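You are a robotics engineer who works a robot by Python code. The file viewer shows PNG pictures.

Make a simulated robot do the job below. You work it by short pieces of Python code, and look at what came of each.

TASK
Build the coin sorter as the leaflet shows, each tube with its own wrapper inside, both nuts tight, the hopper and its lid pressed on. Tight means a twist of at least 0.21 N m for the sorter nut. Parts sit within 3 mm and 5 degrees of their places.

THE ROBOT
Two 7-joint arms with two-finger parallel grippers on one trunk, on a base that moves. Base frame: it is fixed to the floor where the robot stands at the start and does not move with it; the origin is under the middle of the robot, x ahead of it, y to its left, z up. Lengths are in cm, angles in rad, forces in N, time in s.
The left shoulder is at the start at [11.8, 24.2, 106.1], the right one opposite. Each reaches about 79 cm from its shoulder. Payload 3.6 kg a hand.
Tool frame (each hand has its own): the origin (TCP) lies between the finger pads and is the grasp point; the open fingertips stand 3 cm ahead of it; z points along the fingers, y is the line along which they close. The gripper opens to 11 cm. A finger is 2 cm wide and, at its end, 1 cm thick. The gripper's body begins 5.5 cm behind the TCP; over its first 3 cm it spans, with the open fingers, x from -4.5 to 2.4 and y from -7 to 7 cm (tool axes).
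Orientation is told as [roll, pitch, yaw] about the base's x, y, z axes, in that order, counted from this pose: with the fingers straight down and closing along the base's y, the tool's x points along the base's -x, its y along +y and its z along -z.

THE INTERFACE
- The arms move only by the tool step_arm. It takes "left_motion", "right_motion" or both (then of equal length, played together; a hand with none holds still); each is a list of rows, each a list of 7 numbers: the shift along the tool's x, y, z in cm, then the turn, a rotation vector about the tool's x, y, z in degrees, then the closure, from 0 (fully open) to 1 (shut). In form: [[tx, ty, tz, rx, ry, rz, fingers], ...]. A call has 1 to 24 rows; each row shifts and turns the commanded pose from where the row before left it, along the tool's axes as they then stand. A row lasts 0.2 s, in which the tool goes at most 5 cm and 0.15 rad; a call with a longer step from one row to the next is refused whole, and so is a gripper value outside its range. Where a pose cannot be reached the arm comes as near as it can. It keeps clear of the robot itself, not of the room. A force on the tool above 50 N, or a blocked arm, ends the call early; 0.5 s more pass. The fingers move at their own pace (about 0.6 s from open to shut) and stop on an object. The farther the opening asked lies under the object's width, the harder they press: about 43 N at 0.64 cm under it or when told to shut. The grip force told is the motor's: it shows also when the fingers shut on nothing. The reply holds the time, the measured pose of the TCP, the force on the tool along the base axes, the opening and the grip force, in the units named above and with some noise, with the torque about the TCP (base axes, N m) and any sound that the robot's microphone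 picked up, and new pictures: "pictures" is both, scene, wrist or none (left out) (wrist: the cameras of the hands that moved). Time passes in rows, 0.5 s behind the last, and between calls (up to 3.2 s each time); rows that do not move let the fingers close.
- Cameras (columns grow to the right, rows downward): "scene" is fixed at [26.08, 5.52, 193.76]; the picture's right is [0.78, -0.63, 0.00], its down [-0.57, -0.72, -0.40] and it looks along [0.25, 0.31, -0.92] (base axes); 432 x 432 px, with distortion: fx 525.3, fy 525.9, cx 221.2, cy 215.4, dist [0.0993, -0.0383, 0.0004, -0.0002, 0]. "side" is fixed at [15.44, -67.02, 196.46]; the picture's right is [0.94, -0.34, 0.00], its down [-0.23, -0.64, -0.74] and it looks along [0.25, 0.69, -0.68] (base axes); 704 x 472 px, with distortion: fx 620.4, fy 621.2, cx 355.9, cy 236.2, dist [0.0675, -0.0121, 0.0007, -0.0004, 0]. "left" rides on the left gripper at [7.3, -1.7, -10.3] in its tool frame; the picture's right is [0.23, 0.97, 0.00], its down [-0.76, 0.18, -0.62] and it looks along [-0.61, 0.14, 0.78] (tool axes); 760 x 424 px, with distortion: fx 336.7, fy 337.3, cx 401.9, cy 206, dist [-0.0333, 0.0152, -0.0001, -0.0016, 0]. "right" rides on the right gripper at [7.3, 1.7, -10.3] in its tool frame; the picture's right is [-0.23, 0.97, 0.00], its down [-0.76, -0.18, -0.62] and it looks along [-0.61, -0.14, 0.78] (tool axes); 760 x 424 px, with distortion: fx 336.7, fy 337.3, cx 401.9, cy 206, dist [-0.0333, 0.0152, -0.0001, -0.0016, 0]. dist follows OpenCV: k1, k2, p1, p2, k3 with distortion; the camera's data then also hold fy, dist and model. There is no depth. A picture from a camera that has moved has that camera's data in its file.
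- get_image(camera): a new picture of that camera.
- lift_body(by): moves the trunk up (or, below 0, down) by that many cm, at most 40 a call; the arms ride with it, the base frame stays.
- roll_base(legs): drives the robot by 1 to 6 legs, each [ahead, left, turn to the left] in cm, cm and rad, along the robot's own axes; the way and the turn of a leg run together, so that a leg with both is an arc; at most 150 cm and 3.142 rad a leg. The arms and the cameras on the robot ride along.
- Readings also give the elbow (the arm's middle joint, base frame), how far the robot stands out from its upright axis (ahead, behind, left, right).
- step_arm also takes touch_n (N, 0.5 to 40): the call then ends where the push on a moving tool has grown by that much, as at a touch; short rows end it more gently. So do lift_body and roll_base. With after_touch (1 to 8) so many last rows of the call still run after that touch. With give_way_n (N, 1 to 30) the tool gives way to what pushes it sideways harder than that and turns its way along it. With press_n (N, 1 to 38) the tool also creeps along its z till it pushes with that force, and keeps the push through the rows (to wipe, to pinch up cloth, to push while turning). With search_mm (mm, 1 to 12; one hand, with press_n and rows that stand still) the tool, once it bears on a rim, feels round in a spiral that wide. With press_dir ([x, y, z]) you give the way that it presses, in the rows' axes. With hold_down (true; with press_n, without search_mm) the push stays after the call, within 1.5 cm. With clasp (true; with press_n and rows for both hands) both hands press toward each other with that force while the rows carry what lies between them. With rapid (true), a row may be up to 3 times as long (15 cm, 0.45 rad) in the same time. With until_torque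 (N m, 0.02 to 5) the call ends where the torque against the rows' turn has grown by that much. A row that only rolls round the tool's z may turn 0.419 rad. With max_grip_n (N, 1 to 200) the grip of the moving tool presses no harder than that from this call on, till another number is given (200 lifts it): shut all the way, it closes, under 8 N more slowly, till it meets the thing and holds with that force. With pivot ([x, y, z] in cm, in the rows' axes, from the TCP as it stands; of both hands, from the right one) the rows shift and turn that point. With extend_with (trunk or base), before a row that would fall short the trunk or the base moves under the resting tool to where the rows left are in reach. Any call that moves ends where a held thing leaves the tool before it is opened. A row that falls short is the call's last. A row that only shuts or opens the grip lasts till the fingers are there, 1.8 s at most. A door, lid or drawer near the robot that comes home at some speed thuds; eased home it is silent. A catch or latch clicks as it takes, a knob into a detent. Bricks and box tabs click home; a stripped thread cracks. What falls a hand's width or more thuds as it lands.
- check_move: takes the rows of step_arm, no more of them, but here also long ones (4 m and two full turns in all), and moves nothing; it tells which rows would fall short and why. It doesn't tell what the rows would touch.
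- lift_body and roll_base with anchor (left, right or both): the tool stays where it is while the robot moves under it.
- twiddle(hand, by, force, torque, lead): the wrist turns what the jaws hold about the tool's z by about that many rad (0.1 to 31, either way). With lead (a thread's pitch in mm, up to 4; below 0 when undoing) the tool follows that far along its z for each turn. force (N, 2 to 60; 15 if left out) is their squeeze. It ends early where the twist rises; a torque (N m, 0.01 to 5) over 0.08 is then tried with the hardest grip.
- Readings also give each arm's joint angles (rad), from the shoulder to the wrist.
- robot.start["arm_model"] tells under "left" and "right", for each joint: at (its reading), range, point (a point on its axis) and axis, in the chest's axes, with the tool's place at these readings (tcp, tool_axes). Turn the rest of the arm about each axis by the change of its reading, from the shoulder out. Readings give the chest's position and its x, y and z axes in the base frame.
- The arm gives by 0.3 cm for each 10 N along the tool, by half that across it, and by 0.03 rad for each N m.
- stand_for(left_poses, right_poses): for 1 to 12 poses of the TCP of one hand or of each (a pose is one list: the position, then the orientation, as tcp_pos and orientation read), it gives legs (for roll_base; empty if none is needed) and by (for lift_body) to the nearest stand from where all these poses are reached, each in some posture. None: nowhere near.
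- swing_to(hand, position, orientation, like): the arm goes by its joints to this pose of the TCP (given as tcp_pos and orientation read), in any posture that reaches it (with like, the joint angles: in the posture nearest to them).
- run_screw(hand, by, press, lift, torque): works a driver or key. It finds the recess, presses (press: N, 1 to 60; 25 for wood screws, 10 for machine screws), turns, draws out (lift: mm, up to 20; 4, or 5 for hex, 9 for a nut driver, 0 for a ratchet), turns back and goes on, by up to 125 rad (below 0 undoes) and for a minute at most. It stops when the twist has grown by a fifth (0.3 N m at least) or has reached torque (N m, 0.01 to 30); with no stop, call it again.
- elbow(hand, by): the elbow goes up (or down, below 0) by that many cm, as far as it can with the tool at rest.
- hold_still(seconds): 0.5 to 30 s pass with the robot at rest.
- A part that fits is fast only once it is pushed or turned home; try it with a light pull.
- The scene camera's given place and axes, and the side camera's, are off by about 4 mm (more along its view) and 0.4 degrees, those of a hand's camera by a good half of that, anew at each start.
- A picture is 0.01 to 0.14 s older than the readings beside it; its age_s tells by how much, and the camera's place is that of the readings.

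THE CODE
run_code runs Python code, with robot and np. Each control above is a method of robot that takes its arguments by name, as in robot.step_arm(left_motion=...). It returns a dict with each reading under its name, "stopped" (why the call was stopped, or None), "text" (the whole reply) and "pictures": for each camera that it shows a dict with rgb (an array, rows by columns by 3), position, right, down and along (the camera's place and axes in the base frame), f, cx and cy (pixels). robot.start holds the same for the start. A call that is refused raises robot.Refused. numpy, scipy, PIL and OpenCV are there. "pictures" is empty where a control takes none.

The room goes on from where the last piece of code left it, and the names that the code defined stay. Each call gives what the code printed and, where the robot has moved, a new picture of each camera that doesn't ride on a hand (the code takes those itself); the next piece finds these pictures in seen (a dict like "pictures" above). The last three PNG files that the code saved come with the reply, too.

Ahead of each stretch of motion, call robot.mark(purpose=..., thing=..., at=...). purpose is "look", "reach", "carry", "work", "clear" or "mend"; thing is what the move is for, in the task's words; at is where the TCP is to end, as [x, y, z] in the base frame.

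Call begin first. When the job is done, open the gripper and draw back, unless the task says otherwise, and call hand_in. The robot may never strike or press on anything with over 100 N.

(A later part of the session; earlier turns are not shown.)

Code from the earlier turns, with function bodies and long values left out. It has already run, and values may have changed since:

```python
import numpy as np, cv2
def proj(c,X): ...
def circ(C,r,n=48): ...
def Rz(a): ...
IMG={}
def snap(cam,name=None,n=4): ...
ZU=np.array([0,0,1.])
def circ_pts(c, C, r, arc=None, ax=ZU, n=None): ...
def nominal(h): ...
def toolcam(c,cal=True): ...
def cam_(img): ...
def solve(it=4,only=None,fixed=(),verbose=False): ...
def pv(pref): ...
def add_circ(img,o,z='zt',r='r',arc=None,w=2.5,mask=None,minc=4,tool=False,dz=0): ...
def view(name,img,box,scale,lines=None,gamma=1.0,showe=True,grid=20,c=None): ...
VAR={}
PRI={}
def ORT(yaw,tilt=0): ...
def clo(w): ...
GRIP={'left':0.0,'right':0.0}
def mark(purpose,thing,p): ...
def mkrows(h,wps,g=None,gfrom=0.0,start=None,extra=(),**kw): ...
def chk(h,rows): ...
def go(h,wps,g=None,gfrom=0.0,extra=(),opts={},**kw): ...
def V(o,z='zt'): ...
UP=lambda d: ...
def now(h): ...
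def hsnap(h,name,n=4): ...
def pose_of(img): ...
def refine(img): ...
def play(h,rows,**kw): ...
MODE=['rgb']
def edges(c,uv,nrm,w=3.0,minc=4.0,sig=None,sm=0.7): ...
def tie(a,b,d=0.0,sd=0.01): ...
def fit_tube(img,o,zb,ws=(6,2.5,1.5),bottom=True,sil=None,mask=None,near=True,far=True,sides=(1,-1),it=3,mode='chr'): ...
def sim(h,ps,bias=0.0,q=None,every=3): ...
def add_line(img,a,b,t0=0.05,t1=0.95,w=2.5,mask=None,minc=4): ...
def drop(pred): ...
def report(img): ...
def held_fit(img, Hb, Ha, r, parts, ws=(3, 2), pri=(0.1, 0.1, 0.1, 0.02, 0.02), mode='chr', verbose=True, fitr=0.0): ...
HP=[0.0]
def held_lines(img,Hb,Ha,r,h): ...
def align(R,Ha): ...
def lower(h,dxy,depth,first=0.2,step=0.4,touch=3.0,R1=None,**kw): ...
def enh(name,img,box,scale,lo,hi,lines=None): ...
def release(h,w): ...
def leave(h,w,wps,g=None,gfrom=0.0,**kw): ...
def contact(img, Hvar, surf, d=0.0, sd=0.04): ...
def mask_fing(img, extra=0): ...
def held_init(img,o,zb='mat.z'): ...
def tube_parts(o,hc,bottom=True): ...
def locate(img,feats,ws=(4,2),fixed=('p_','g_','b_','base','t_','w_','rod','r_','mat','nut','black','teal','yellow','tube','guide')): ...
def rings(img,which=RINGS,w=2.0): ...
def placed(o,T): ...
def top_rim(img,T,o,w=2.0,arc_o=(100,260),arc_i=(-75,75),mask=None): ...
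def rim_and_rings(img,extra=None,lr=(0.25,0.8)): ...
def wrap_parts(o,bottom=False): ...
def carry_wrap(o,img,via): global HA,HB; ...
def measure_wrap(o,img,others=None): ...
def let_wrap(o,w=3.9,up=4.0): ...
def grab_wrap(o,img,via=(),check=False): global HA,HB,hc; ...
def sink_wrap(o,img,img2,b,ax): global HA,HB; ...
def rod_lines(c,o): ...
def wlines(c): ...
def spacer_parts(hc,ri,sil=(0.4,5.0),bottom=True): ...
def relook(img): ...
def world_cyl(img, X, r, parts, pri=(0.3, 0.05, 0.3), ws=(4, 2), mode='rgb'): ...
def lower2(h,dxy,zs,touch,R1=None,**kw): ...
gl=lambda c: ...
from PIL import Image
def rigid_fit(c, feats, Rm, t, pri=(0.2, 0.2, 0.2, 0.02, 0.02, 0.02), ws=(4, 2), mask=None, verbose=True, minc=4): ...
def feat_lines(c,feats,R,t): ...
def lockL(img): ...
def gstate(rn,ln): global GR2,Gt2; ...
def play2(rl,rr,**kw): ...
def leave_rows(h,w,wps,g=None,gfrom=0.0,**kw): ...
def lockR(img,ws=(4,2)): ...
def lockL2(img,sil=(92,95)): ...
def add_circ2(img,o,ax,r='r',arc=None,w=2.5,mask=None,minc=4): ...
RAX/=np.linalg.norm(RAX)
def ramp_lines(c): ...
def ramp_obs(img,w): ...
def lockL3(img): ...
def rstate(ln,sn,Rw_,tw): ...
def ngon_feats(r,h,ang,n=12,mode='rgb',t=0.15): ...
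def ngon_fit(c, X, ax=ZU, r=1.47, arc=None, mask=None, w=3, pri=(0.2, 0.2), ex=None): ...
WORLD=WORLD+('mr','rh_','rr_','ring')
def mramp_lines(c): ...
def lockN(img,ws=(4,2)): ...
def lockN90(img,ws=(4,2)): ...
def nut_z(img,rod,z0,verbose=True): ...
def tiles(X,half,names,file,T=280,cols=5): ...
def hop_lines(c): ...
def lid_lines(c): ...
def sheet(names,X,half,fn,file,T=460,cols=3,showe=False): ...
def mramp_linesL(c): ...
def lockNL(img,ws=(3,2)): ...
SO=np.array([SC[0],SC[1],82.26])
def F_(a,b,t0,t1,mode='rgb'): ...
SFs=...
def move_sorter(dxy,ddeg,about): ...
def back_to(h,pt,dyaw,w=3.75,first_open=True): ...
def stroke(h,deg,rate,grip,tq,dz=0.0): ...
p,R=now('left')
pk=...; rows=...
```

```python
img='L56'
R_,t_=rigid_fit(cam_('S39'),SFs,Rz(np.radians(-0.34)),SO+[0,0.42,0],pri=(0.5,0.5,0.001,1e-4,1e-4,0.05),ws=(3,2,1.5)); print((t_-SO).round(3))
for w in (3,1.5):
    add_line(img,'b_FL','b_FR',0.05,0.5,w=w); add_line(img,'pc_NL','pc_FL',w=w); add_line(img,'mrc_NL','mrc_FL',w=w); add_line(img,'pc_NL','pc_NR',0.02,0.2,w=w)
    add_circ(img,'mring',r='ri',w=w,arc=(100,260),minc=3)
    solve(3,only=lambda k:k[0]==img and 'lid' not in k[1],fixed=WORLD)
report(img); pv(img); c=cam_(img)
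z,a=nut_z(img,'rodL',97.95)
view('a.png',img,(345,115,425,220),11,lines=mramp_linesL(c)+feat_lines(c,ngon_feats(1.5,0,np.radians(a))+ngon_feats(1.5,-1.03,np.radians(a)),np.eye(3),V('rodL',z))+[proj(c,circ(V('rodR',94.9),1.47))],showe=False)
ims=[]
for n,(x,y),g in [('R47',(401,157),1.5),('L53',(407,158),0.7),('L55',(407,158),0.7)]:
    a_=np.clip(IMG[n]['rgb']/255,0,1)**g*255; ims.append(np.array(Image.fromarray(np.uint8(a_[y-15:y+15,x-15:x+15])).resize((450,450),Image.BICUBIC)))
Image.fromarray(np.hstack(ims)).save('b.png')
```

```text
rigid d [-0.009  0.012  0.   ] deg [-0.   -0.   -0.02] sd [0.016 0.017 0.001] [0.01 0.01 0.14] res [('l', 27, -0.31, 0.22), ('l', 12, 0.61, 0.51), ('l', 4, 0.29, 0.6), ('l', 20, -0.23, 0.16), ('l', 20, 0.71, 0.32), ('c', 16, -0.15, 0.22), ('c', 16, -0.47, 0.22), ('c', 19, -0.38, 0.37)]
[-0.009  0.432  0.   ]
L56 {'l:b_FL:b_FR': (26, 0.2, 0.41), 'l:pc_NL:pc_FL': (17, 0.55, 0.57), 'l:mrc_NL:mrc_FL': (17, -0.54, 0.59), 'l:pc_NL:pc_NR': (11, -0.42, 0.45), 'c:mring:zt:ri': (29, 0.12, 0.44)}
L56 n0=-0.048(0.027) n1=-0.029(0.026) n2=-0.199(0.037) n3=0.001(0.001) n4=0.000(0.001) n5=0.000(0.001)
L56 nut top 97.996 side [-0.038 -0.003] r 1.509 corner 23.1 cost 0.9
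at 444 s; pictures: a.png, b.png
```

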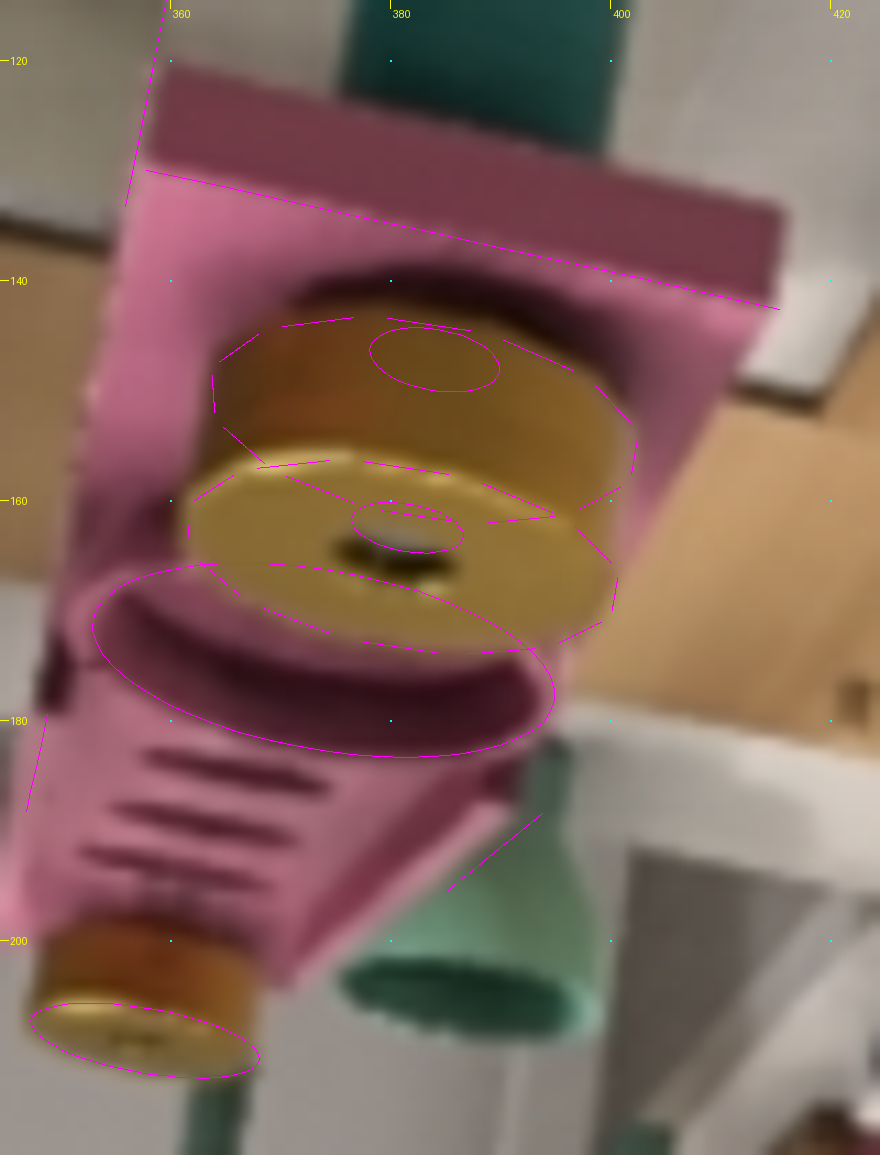

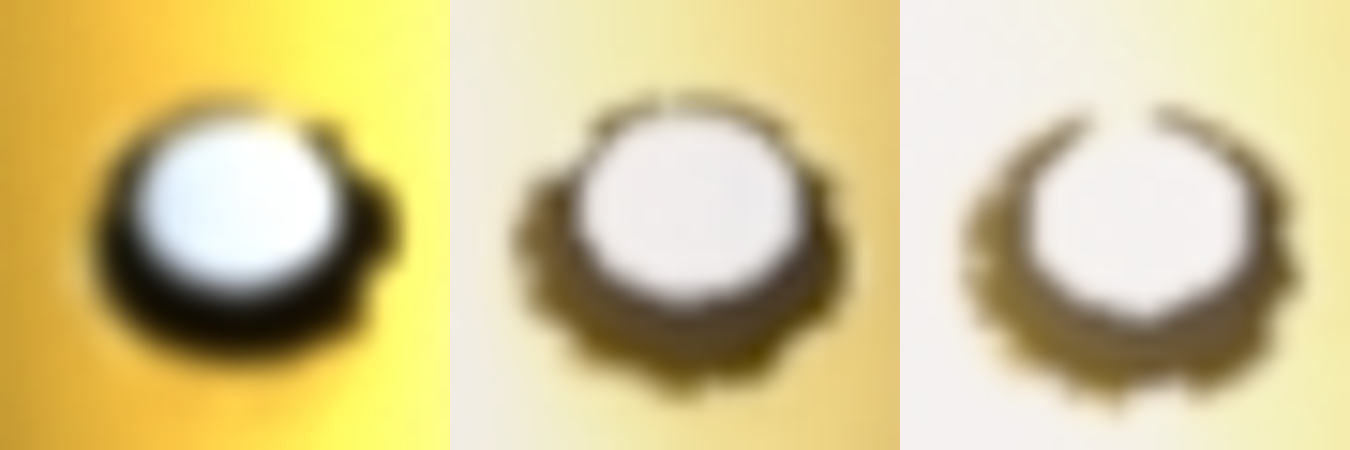

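```python
hsnap('right','R49'); img='R49'
for w in (4,2):
    MODE[0]='rgb'; add_circ(img,'hop',r='ri',w=w,arc=(80,280)); MODE[0]='chr'; add_circ(img,'hop',r='r',w=min(w,2.5),arc=(75,285)); MODE[0]='rgb'
    solve(3,only=lambda k:k[0]==img,fixed=WORLD+('hop',))
report(img); pv(img); refine(img)
pH=V('hop')+UP(1.2); mark('reach','green hopper',pH)
r=go('right',[(pH,ORT(90))],extra=[GRIP['right'],1.0],opts=dict(max_grip_n=28),step=1.8)
hsnap('right','R50'); img='R50'
HB,HA,hc=held_init(img,'hop','hop.zb'); HP[0]=hc*0.85
HPp=[('circ',hc,(110,250),VAR['hop.ri']),('circ',hc,(115,245),None,'chr'),('circ',hc,(-60,60),VAR['hop.ri'])]
HB,HA=held_fit(img,HB,HA,VAR['hop.r'],HPp,pri=(0.1,0.1,0.05,0.003,0.003),mode='rgb'); print(HB,HA,hc)
c=toolcam(IMG[img]); view('a.png',img,(290,60,520,270),5,lines=held_lines(img,HB,HA,VAR['hop.r'],hc)[1:2]+[circ_pts(c,HB+hc*HA,VAR['hop.ri'],None,HA,90)[0],circ_pts(c,HB,1.35,None,HA,90)[0]],c=c,showe=False)
```

```text
R49 {'c:hop:zt:ri': (48, 0.31, 0.46), 'c:hop:zt:r': (53, -0.51, 0.62)}
R49 n0=0.021(0.018) n1=-0.112(0.018) n2=-0.053(0.041) n3=0.001(0.001) n4=0.000(0.001) n5=0.000(0.001)
refine [-0.052 -0.121 -0.035]
6 rows -> [  7.4  -36.57  86.69]
   + left_mean force [-0.06, 0.27, -0.09]
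   + right_mean force [0.0, 0.23, 0.73]
right t 446.3 T [  7.4  -36.53  86.72] rpy [-0.000e+00  1.000e-02  9.011e+01] F [-0.4, 0.8, 1.3] M [0.0, -0.02, 0.01] w 5.49 g 25.3 elb [-15. -54. 106.] q [1.82, 1.34, -1.54, 2.12, -2.2, 1.91, 1.72] inn [0.01 0.08 0.06]
held: d [-0.05  -0.007 -0.024] tilt deg [-0.07  0.04] r 2.828 res [('circ', 0.52, 0.54), ('circ', -0.34, 0.23), ('circ', 0.04, 0.55)]
[-1.86535011e-02 -2.31648006e-03  6.66418951e+00] [ 1.40503103e-03  5.62730571e-04 -9.99998855e-01] 5.462291239090106
at 446 s; pictures: scene, side, a.png
```

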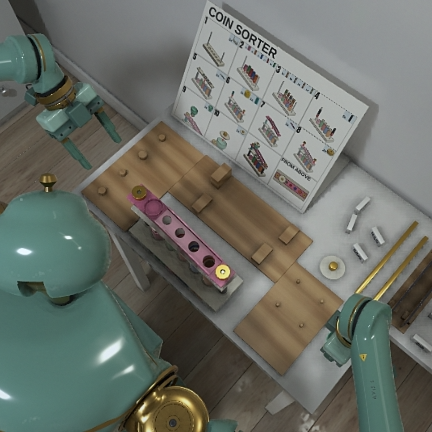

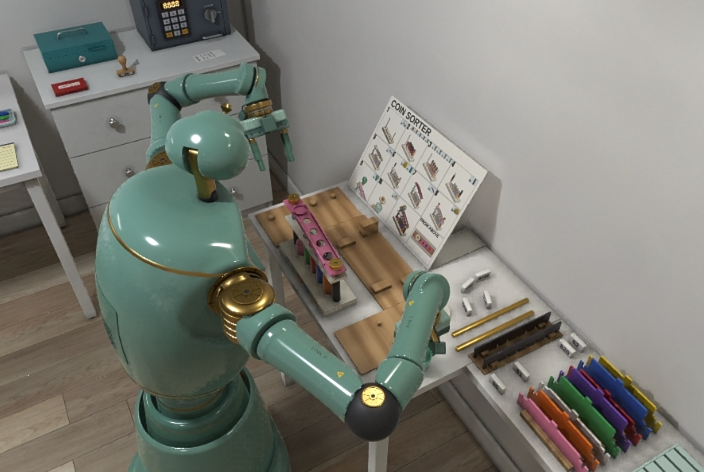

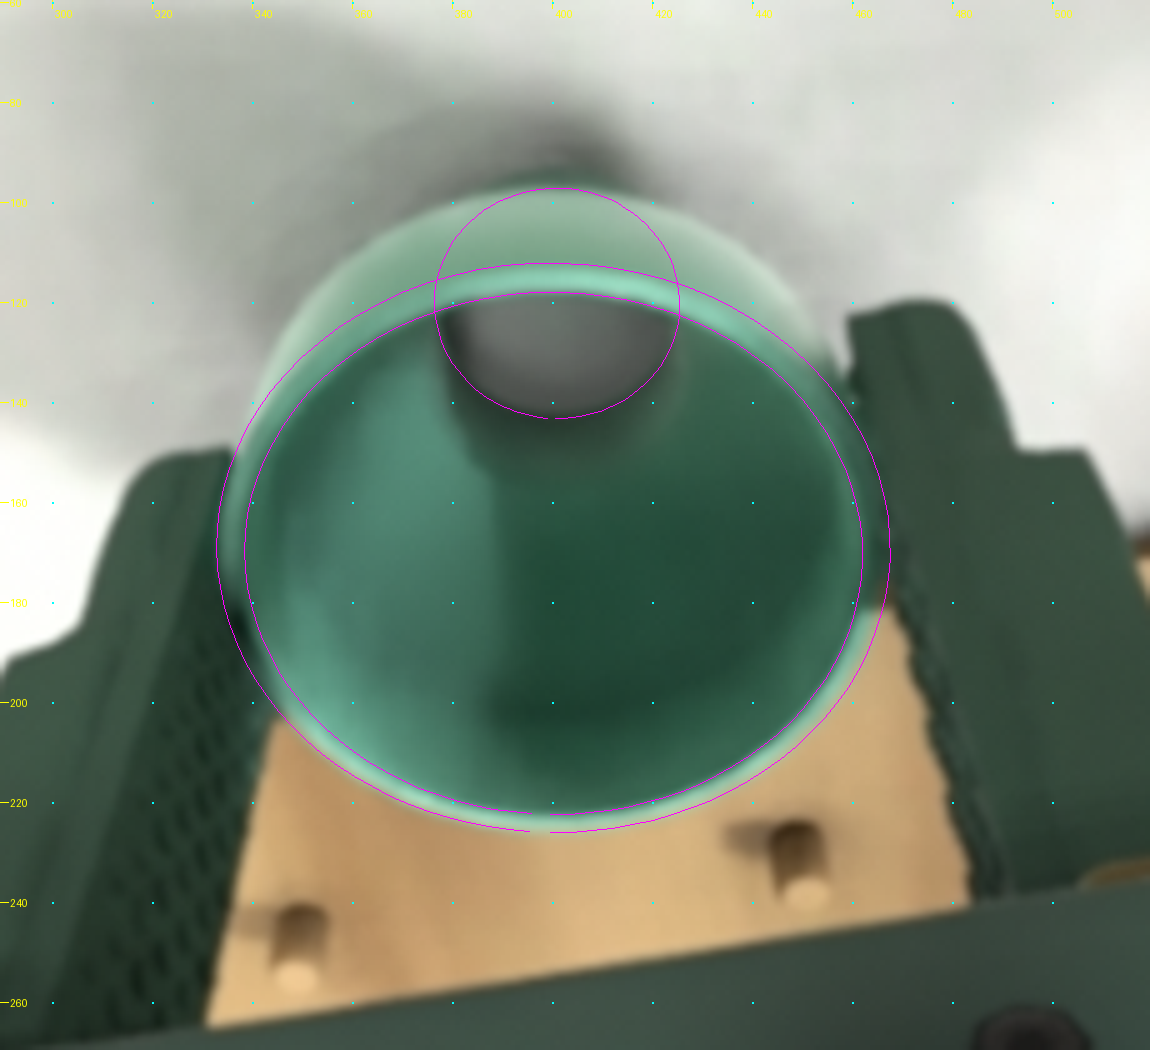

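```python
p,R=now('right'); R1=ORT(90); RG=np.array([0.31,7.69,97.1])
p1=RG+UP(0.9)-R1@HB; print(p1)
mark('carry','green hopper',p1-UP(1.55))
wps=[(p+UP(5),R),(np.array([5.2,-23,104.5]),R1),(np.array([1.2,2.5,106.8]),R1),(p1+UP(1.0),R1),(p1,R1)]
rows,ps=mkrows('right',wps); print(np.round([q[0] for q in ps],1))
r=go('right',wps)
hsnap('right','R51'); hsnap('left','L57'); img='R51'
HB2,HA2=held_fit(img,HB,HA,VAR['hop.r'],HPp,pri=(0.1,0.1,0.05,0.02,0.003),mode='rgb')
p,R=pose_of(img); X=p+R@HB; print(X)
c=cam_(img); view('a.png',img,(270,0,530,270),4.5,lines=mramp_linesL(c)+[circ_pts(c,V('mrh_green'),VAR['mrh_green.r'],None,RAX,60)[0]],showe=False)
for i in range(6): VAR[f'L57.n{i}']=VAR[f'L56.n{i}']
c=cam_('L57'); view('b.png','L57',(325,140,425,260),10,lines=mramp_linesL(c)[-3:]+[proj(c,circ(X,1.56)),proj(c,circ(X+UP(hc),2.82))],showe=False)
```

```text
[  0.30768352   7.6713465  104.66418951]
[[  7.4 -36.5  87.8]
 [  7.4 -36.4  90.9]
 [  7.1 -34.6  93.5]
 [  6.7 -32.2  95.8]
 [  6.3 -29.7  98.1]
 [  5.9 -27.3 100.5]
 [  5.5 -24.8 102.8]
 [  5.1 -22.1 104.5]
 [  4.5 -18.8 104.9]
 [  4.  -15.5 105.2]
 [  3.5 -12.1 105.5]
 [  3.   -8.8 105.8]
 [  2.4  -5.4 106.1]
 [  1.9  -2.1 106.4]
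 [  1.4   1.2 106.7]
 [  0.8   4.5 106.3]
 [  0.4   7.2 105.4]
 [  0.3   7.7 104.7]]
18 rows -> [  0.31   7.67 104.66]
right t 450.4 T [  0.48   7.78 104.48] rpy [8.000e-02 3.000e-02 8.996e+01] F [-0.3, 0.1, -0.6] M [0.01, -0.02, 0.01] w 5.49 g 25.1 elb [  4. -20. 116.] q [2.13, -0.07, -1.27, 1.66, -2.09, 2.29, 2.55] inn [ 0.21  0.14 -0.23]
held: d [ 0.09   0.027 -0.041] tilt deg [ 0.65 -0.24] r 2.828 res [('circ', 0.86, 0.56), ('circ', -0.42, 0.31), ('circ', 0.05, 0.59)]
[ 0.46967697  7.79630625 97.81239072]
at 450 s; pictures: scene, side, a.png, b.png
```

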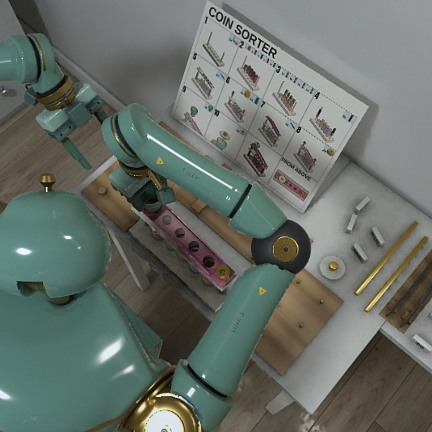

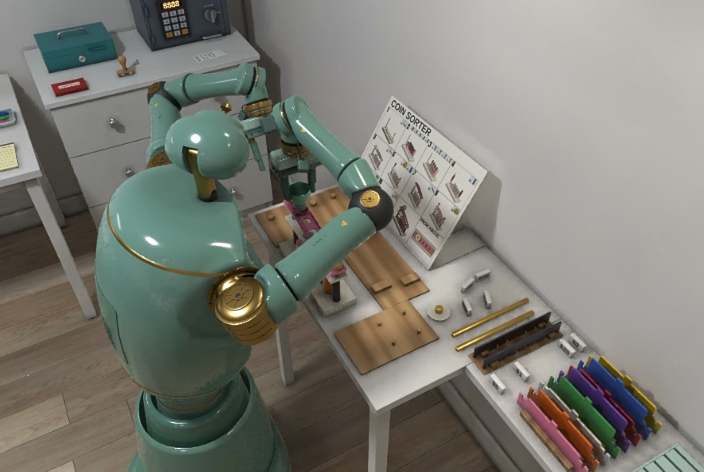

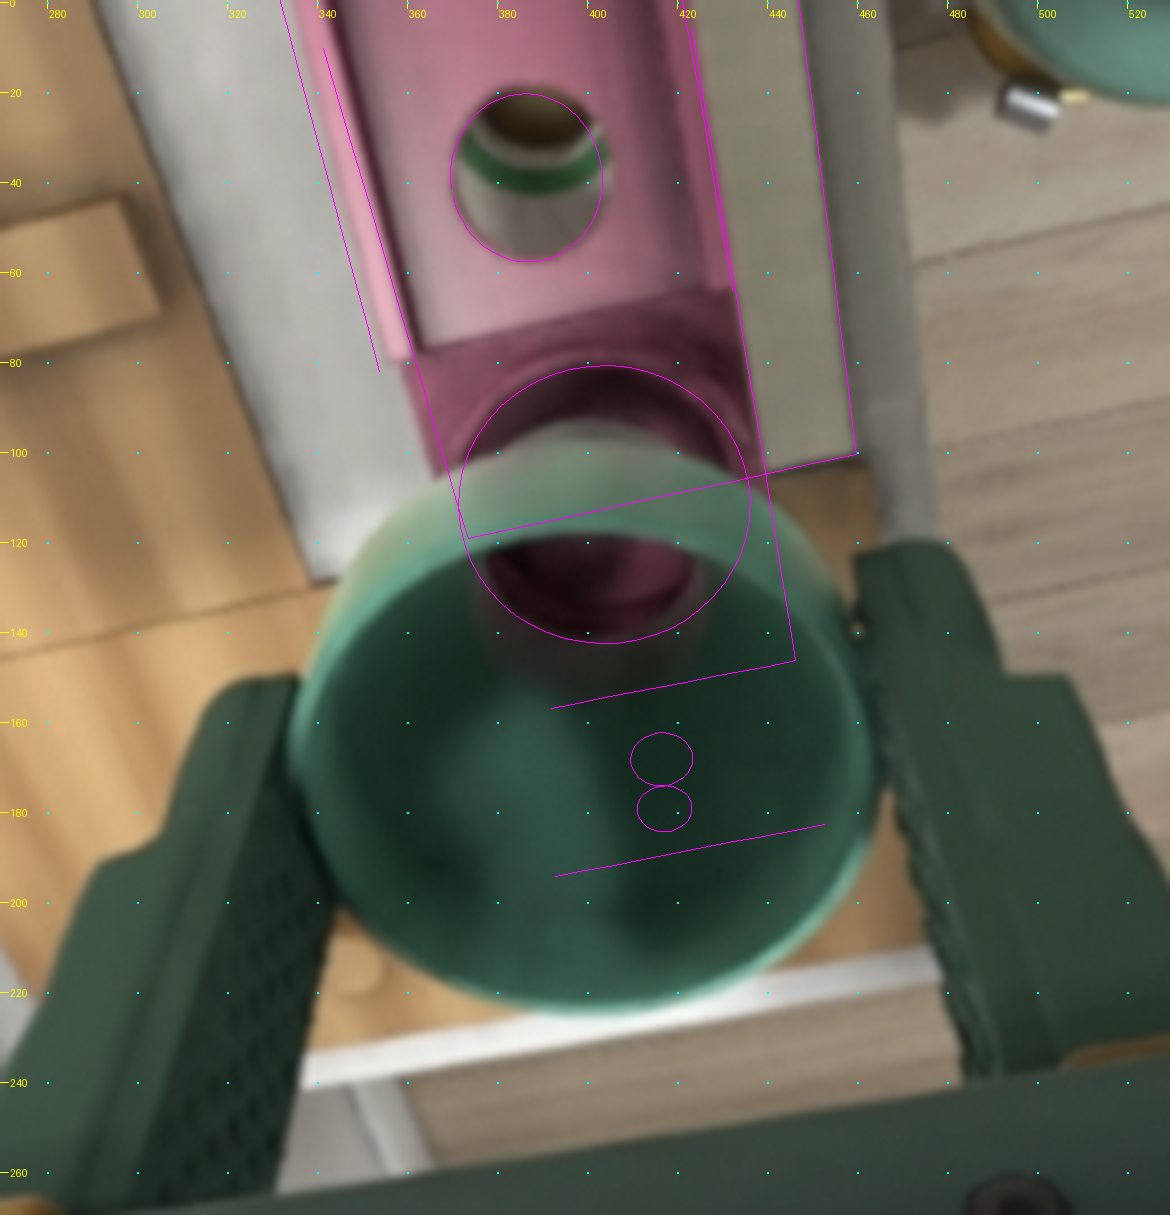

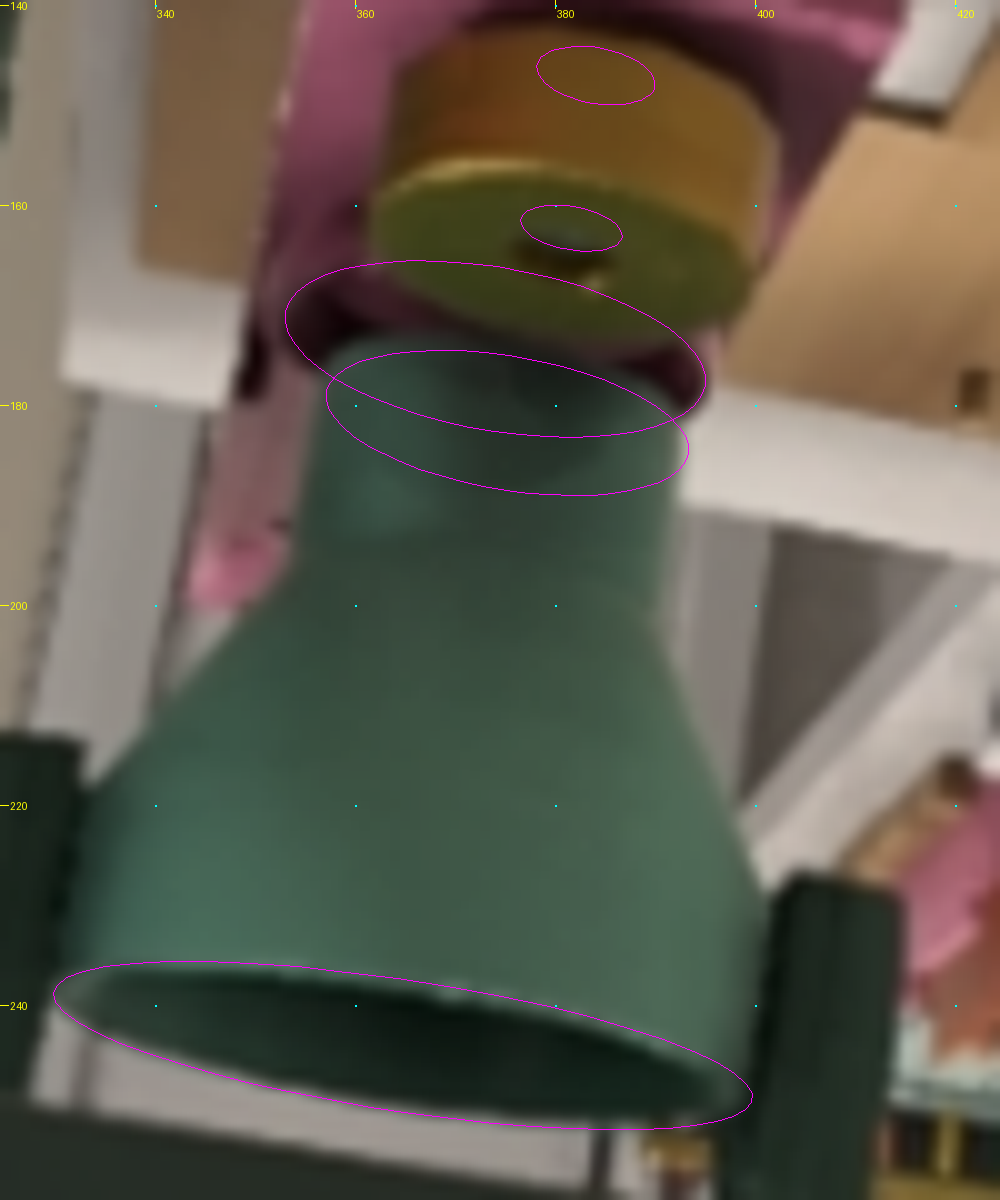

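```python
def lockH(img,ws=(4,2),ring=True):
    mk=mask_fing(img)
    for w in ws:
        add_circ2(img,'mrh_green',RAX,w=w); add_line(img,'mrr_FL','mrr_FR',0.02,0.3,w=w); add_line(img,'mrr_NL','mrr_NR',0.02,0.3,w=w); add_line(img,'b_NL','b_NR',0.02,0.4,w=w,mask=mk); add_line(img,'b_NL','b_FL',0.02,0.2,w=w,mask=mk)
        solve(3,only=lambda k:k[0]==img,fixed=WORLD+('hop','lid'))
    report(img); return pose_of(img)
for i in range(3): PRI[f'R51.n{i}']=(0,0.15)
p,R=lockH('R51'); X=p+R@HB; print('right cam',X)
X2,r2=world_cyl('L57',X,1.56,[('sil',0.4,1.3,(1,-1))],pri=(0.3,0.01,0.01)); print('left cam foot',X2,r2)
c=cam_('R51'); view('a.png','R51',(340,0,460,130),9,lines=[proj(c,circ(V('mring'),r_)) for r_ in(1.826,1.96)],gamma=0.6)
c=cam_('L56'); view('b.png','L56',(345,155,405,195),20,lines=[proj(c,circ(V('mring'),r_)) for r_ in(1.826,1.96)],gamma=0.8,showe=False)
```

```text
R51 {'c2:mrh_green:r': (47, 1.03, 1.19), 'l:mrr_FL:mrr_FR': (24, 0.18, 1.17), 'l:mrr_NL:mrr_NR': (17, 0.21, 0.23), 'l:b_NL:b_NR': (29, -0.54, 0.57), 'l:b_NL:b_FL': (5, 0.05, 0.13)}
right cam [ 0.53552654  7.79666854 97.93797075]
left cam foot [ 0.40371522  7.7966468  97.93797075] 1.5550953956729558
at 450 s; pictures: a.png, b.png
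```

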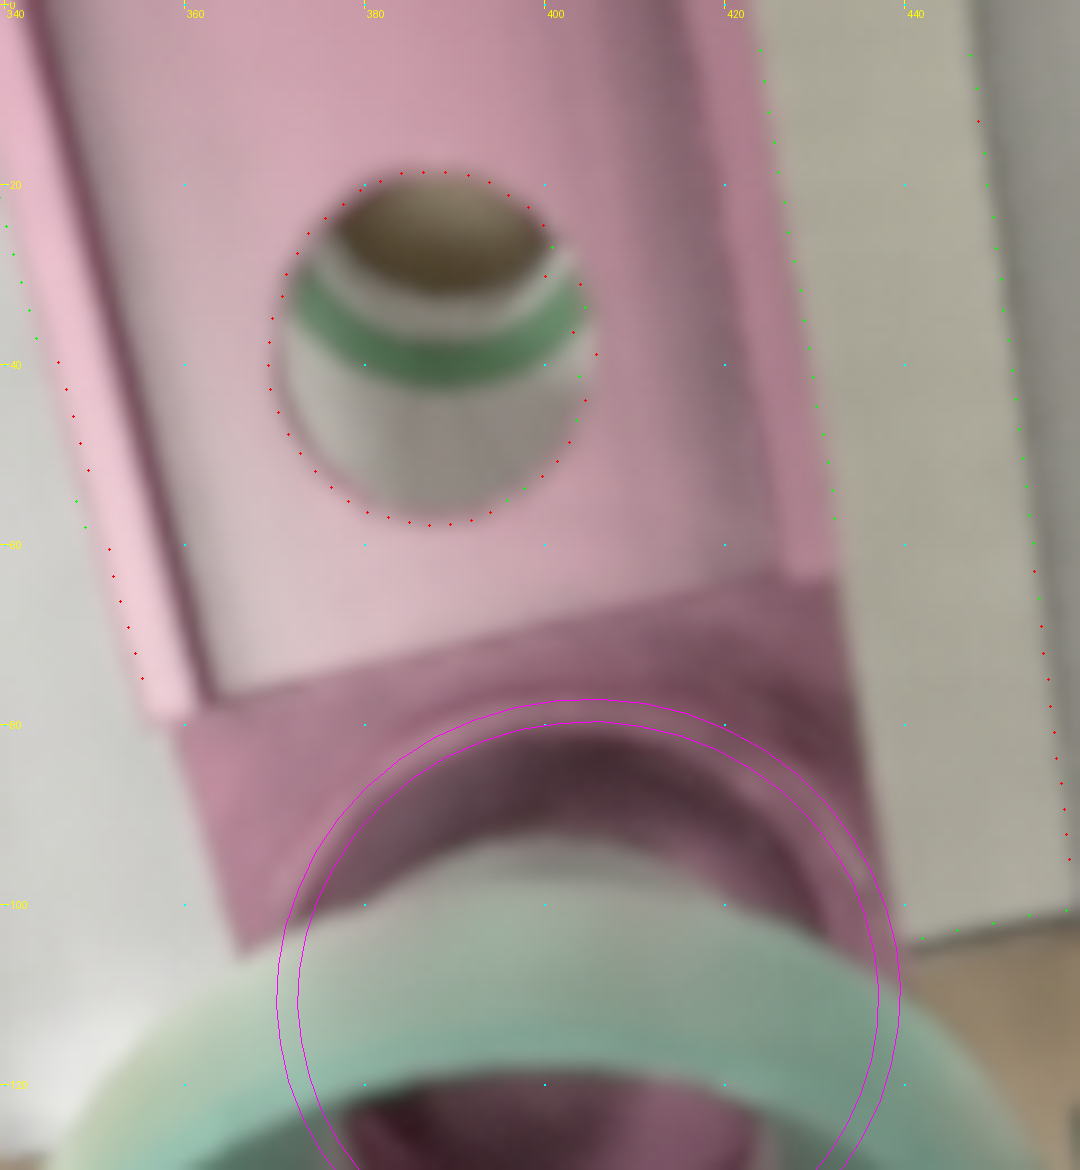

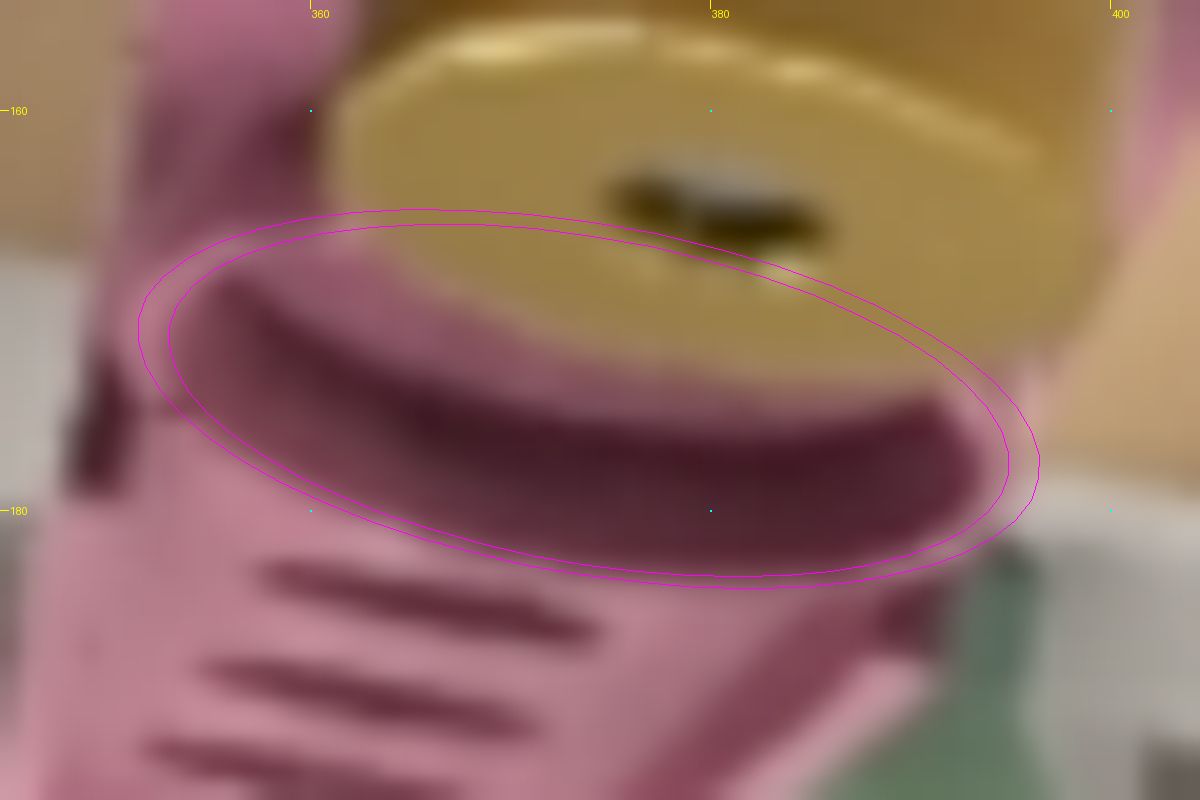

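```python
mark('carry','green hopper',p1-UP(1.55))
zh0=now('right')[0][2]
r=lower2('right',(-0.17,-0.11),[0.1,0.35,0.6,0.8,1.0,1.15,1.3,1.45,1.6,1.75],4.0)
hsnap('right','R52'); hsnap('left','L58')
p,R=lockH('R52'); X=p+R@HB; print('right cam',X)
for i in range(6): VAR[f'L58.n{i}']=VAR[f'L56.n{i}']
c=cam_('L58'); view('b.png','L58',(325,140,425,260),9,lines=mramp_linesL(c)[-3:-2]+[proj(c,circ(X+UP(hc),2.82))],showe=False,gamma=0.8)
```

```text
> heard: snap
   + stopped in row 9 (right hand) the force on the tool changed by as much as was asked; the commanded pose now lies on the row's line, as far along as the tool got
   + heard snap
   STOPPED stopped in row 9 (right hand): the force on the tool changed by as much as was asked; the commanded pose now lies on the row's line, as far along as the tool got
right t 452.7 T [  0.3    7.61 103.3 ] rpy [1.100e-01 6.000e-02 8.993e+01] F [-2.5, -0.9, -2.2] M [0.03, 0.03, -0.03] w 5.49 g 25.3 elb [  5. -20. 115.] q [2.1, -0.06, -1.28, 1.7, -2.1, 2.27, 2.58] inn [ 0.21  0.14 -0.23]
went [-0.17 -0.17 -1.17]
R52 {'c2:mrh_green:r': (50, 1.05, 1.38), 'l:mrr_FL:mrr_FR': (28, 0.19, 1.01), 'l:mrr_NL:mrr_NR': (21, 0.1, 0.18), 'l:b_NL:b_NR': (32, -0.57, 0.62), 'l:b_NL:b_FL': (5, -0.06, 0.15)}
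right cam [ 0.34942527  7.61035905 96.73487818]
at 453 s; pictures: scene, side, b.png
```

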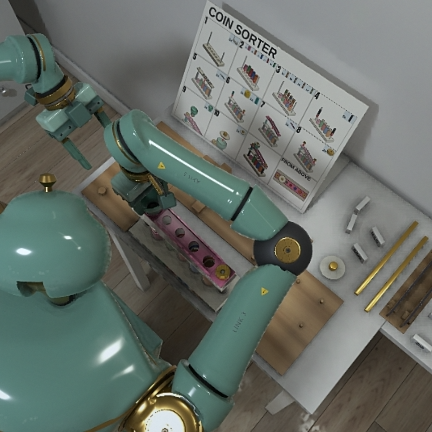

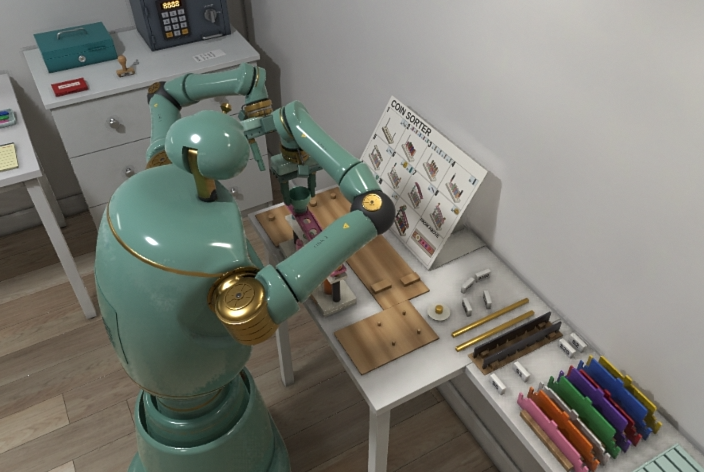

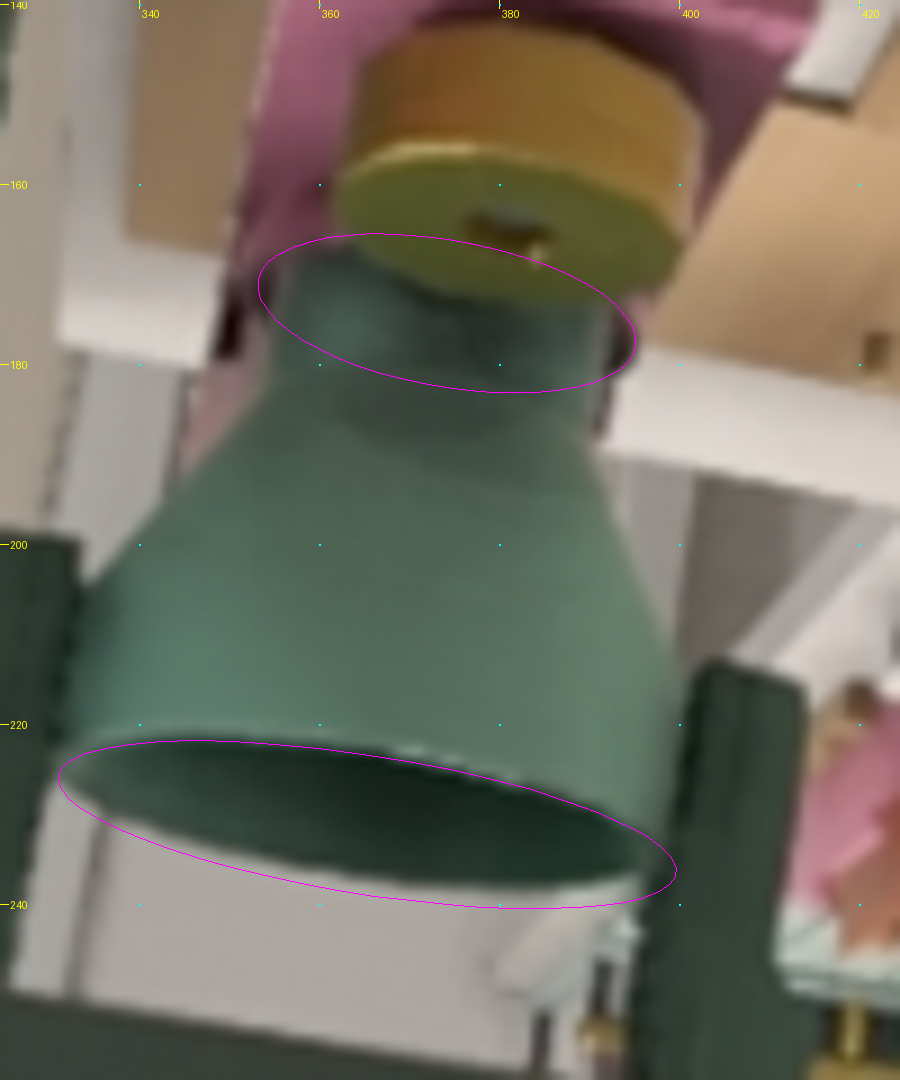

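```python
p,R=now('right'); mark('work','green hopper',p-UP(0.25))
sh=R.T@np.array([-0.035,-0.005,0])
r=play('right',[[float(sh[0]),float(sh[1]),0.15,0,0,0,1.0]]+[[0,0,0,0,0,0,1.0]]*5,press_n=15)
hsnap('right','R53'); hsnap('left','L59')
p,R=lockH('R53'); HB2,HA2=held_fit('R53',HB,HA,VAR['hop.r'],HPp,pri=(0.03,0.1,0.2,0.003,0.003),mode='rgb'); X=p+R@HB2; print('right cam',X,p+R@HB)
for i in range(6): VAR[f'L59.n{i}']=VAR[f'L56.n{i}']
def rim_left(img,X0):
    c=cam_(img); old=dict(IMG[img])
    R_,t_=rigid_fit(c,[('c',np.zeros(3),VAR['hop.ri'],ZU,[(-50,50),(130,230)],'rgb')],np.eye(3),X0,pri=(0.2,0.02,0.3,1e-3,1e-3,1e-3),ws=(4,2),verbose=False); return t_
print('rim by left cam',rim_left('L57',np.array([0.4,7.8,103.3])),rim_left('L58',np.array([0.25,7.65,102.1])),rim_left('L59',np.array([0.25,7.65,102.0])))
```

```text
+ left_mean force [0.29, 0.23, 0.03]
   + right_mean force [1.17, -0.24, 16.22]
right t 454.1 T [  0.25   7.53 103.36] rpy [-1.20e-01 -6.00e-02  8.99e+01] F [1.0, 1.0, 14.5] M [-0.02, 0.02, 0.01] w 5.49 g 25.3 elb [  5. -20. 115.] q [2.1, -0.06, -1.28, 1.7, -2.1, 2.27, 2.58] inn [ 0.21  0.14 -0.23]
R53 {'c2:mrh_green:r': (50, 1.48, 1.42), 'l:mrr_FL:mrr_FR': (28, 0.15, 0.75), 'l:mrr_NL:mrr_NR': (21, 0.35, 0.38), 'l:b_NL:b_NR': (32, -0.62, 0.63), 'l:b_NL:b_FL': (5, 0.08, 0.15)}
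held: d [ 0.004 -0.006 -0.004] tilt deg [ 0.04 -0.13] r 2.828 res [('circ', 0.7, 0.37), ('circ', -0.72, 0.37), ('circ', 0.0, 0.51)]
right cam [ 0.35206266  7.60386707 96.73694894] [ 0.34597666  7.60763709 96.73293226]
rim by left cam [  0.38127788   7.79881219 103.29210433] [  0.24051258   7.64953486 102.11645105] [  0.24110838   7.64904992 102.11167101]
at 454 s; pictures: scene, side
```

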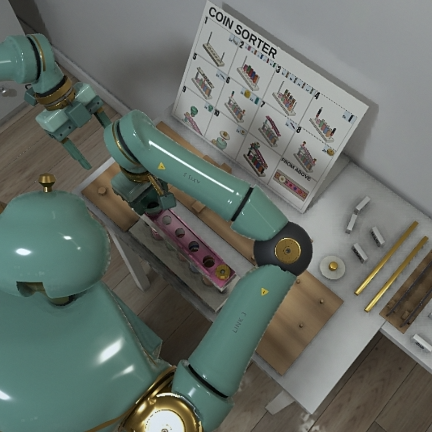

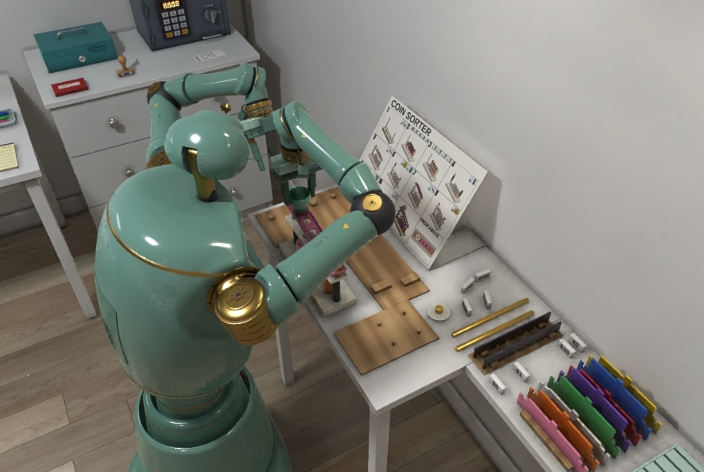

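```python
r=play('right',[[0,0,0,0,0,0,1.0]]*6,press_n=30)
hsnap('right','R54'); hsnap('left','L60')
for i in range(6): VAR[f'L60.n{i}']=VAR[f'L56.n{i}']
p,R=lockH('R54'); HB2,HA2=held_fit('R54',HB,HA,VAR['hop.r'],HPp,pri=(0.03,0.1,0.2,0.003,0.003),mode='rgb'); print('right cam',p+R@HB2,p+R@HB)
print('rim by left cam',rim_left('L60',np.array([0.25,7.65,102.0])))
view('a.png','R54',(340,40,470,170),9,gamma=0.55,showe=False)
```

```text
+ left_mean force [-0.03, -0.23, 0.02]
   + right_mean force [1.96, 0.03, 24.88]
right t 455.6 T [  0.28   7.55 102.84] rpy [-0.32 -0.44 89.99] F [2.3, -0.7, 24.5] M [0.01, -0.02, 0.0] w 5.55 g 26.0 elb [  5. -20. 115.] q [2.09, -0.06, -1.28, 1.71, -2.11, 2.26, 2.59] inn [ 0.21  0.14 -0.23]
R54 {'c2:mrh_green:r': (51, 0.76, 1.22), 'l:mrr_FL:mrr_FR': (29, 0.12, 1.11), 'l:mrr_NL:mrr_NR': (22, 0.1, 0.13), 'l:b_NL:b_NR': (32, -0.7, 0.72), 'l:b_NL:b_FL': (5, 0.07, 0.16)}
held: d [ 0.061 -0.07  -0.193] tilt deg [-0.23  0.16] r 2.828 res [('circ', 0.48, 0.93), ('circ', -0.16, 0.57), ('circ', 0.1, 1.17)]
right cam [ 0.43598168  7.56954778 96.48836983] [ 0.36651482  7.63238938 96.29596927]
rim by left cam [  0.23644486   7.64880181 102.07067037]
at 456 s; pictures: scene, side, a.png
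```

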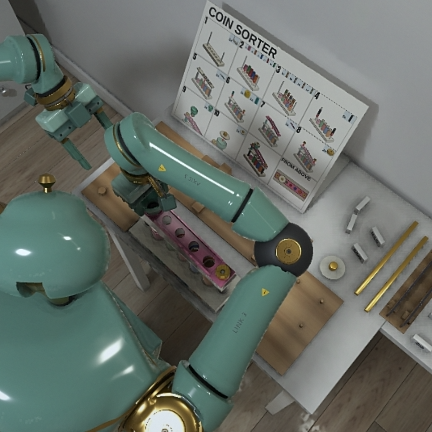

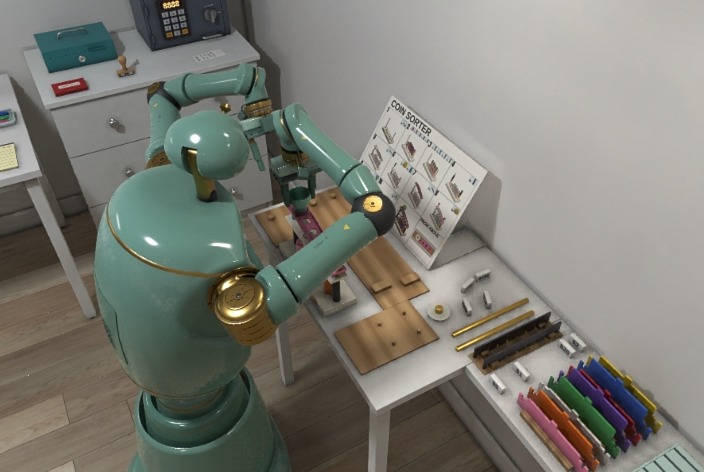

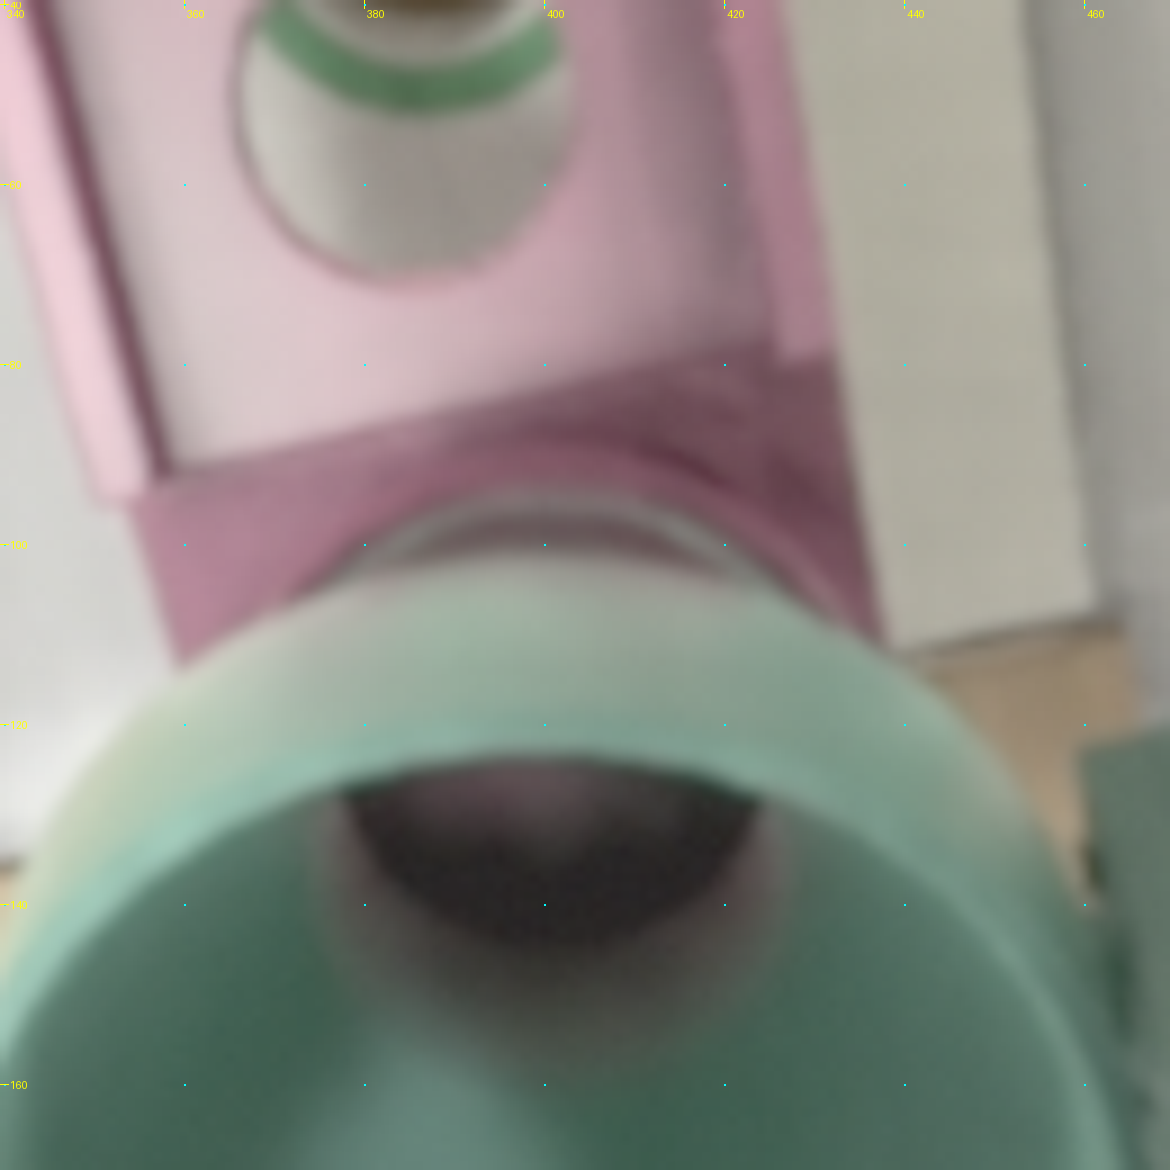

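```python
p,R=now('right'); mark('work','green hopper',p+UP(0.05))
r=play('right',[[0,0,-0.3,0,0,0,1.0],[0,0,-0.35,0,0,0,1.0],[0,0,0,0,0,0,1.0],[0,0,0,0,0,0,1.0]])
fz=r['right_mean force'][2]; print(fz)
dz=float(np.clip((fz+4.0)*0.028,0.02,0.4)); print(dz)
r=play('right',[[0,0,-dz,0,0,0,1.0],[0,0,0,0,0,0,1.0],[0,0,0,0,0,0,1.0]])
hsnap('left','L61')
for i in range(6): VAR[f'L61.n{i}']=VAR[f'L56.n{i}']
print('rim by left cam',rim_left('L61',np.array([0.25,7.65,102.0])))
```

```text
+ left_mean force [0.04, -0.33, 0.53]
   + right_mean force [-0.48, -0.33, 7.81]
right t 456.5 T [  0.25   7.61 102.88] rpy [-0.23 -0.22 89.9 ] F [0.1, -0.4, 8.8] M [0.01, -0.02, 0.0] w 5.54 g 25.5 elb [  5. -20. 115.] q [2.09, -0.06, -1.28, 1.71, -2.1, 2.26, 2.59] inn [-0.03  0.07 -0.62]
7.81
0.33068
   + left_mean force [0.0, -0.05, -0.27]
   + right_mean force [-0.41, -3.72, -0.2]
right t 457.2 T [  0.24   7.62 103.03] rpy [-0.2  -0.14 89.88] F [-1.0, -3.0, 0.9] M [0.08, -0.05, -0.05] w 5.54 g 25.7 elb [  5. -20. 115.] q [2.09, -0.06, -1.28, 1.7, -2.1, 2.26, 2.59] inn [-0.    0.01 -0.34]
rim by left cam [  0.19514364   7.64911034 102.0674279 ]
at 457 s; pictures: scene, side
```

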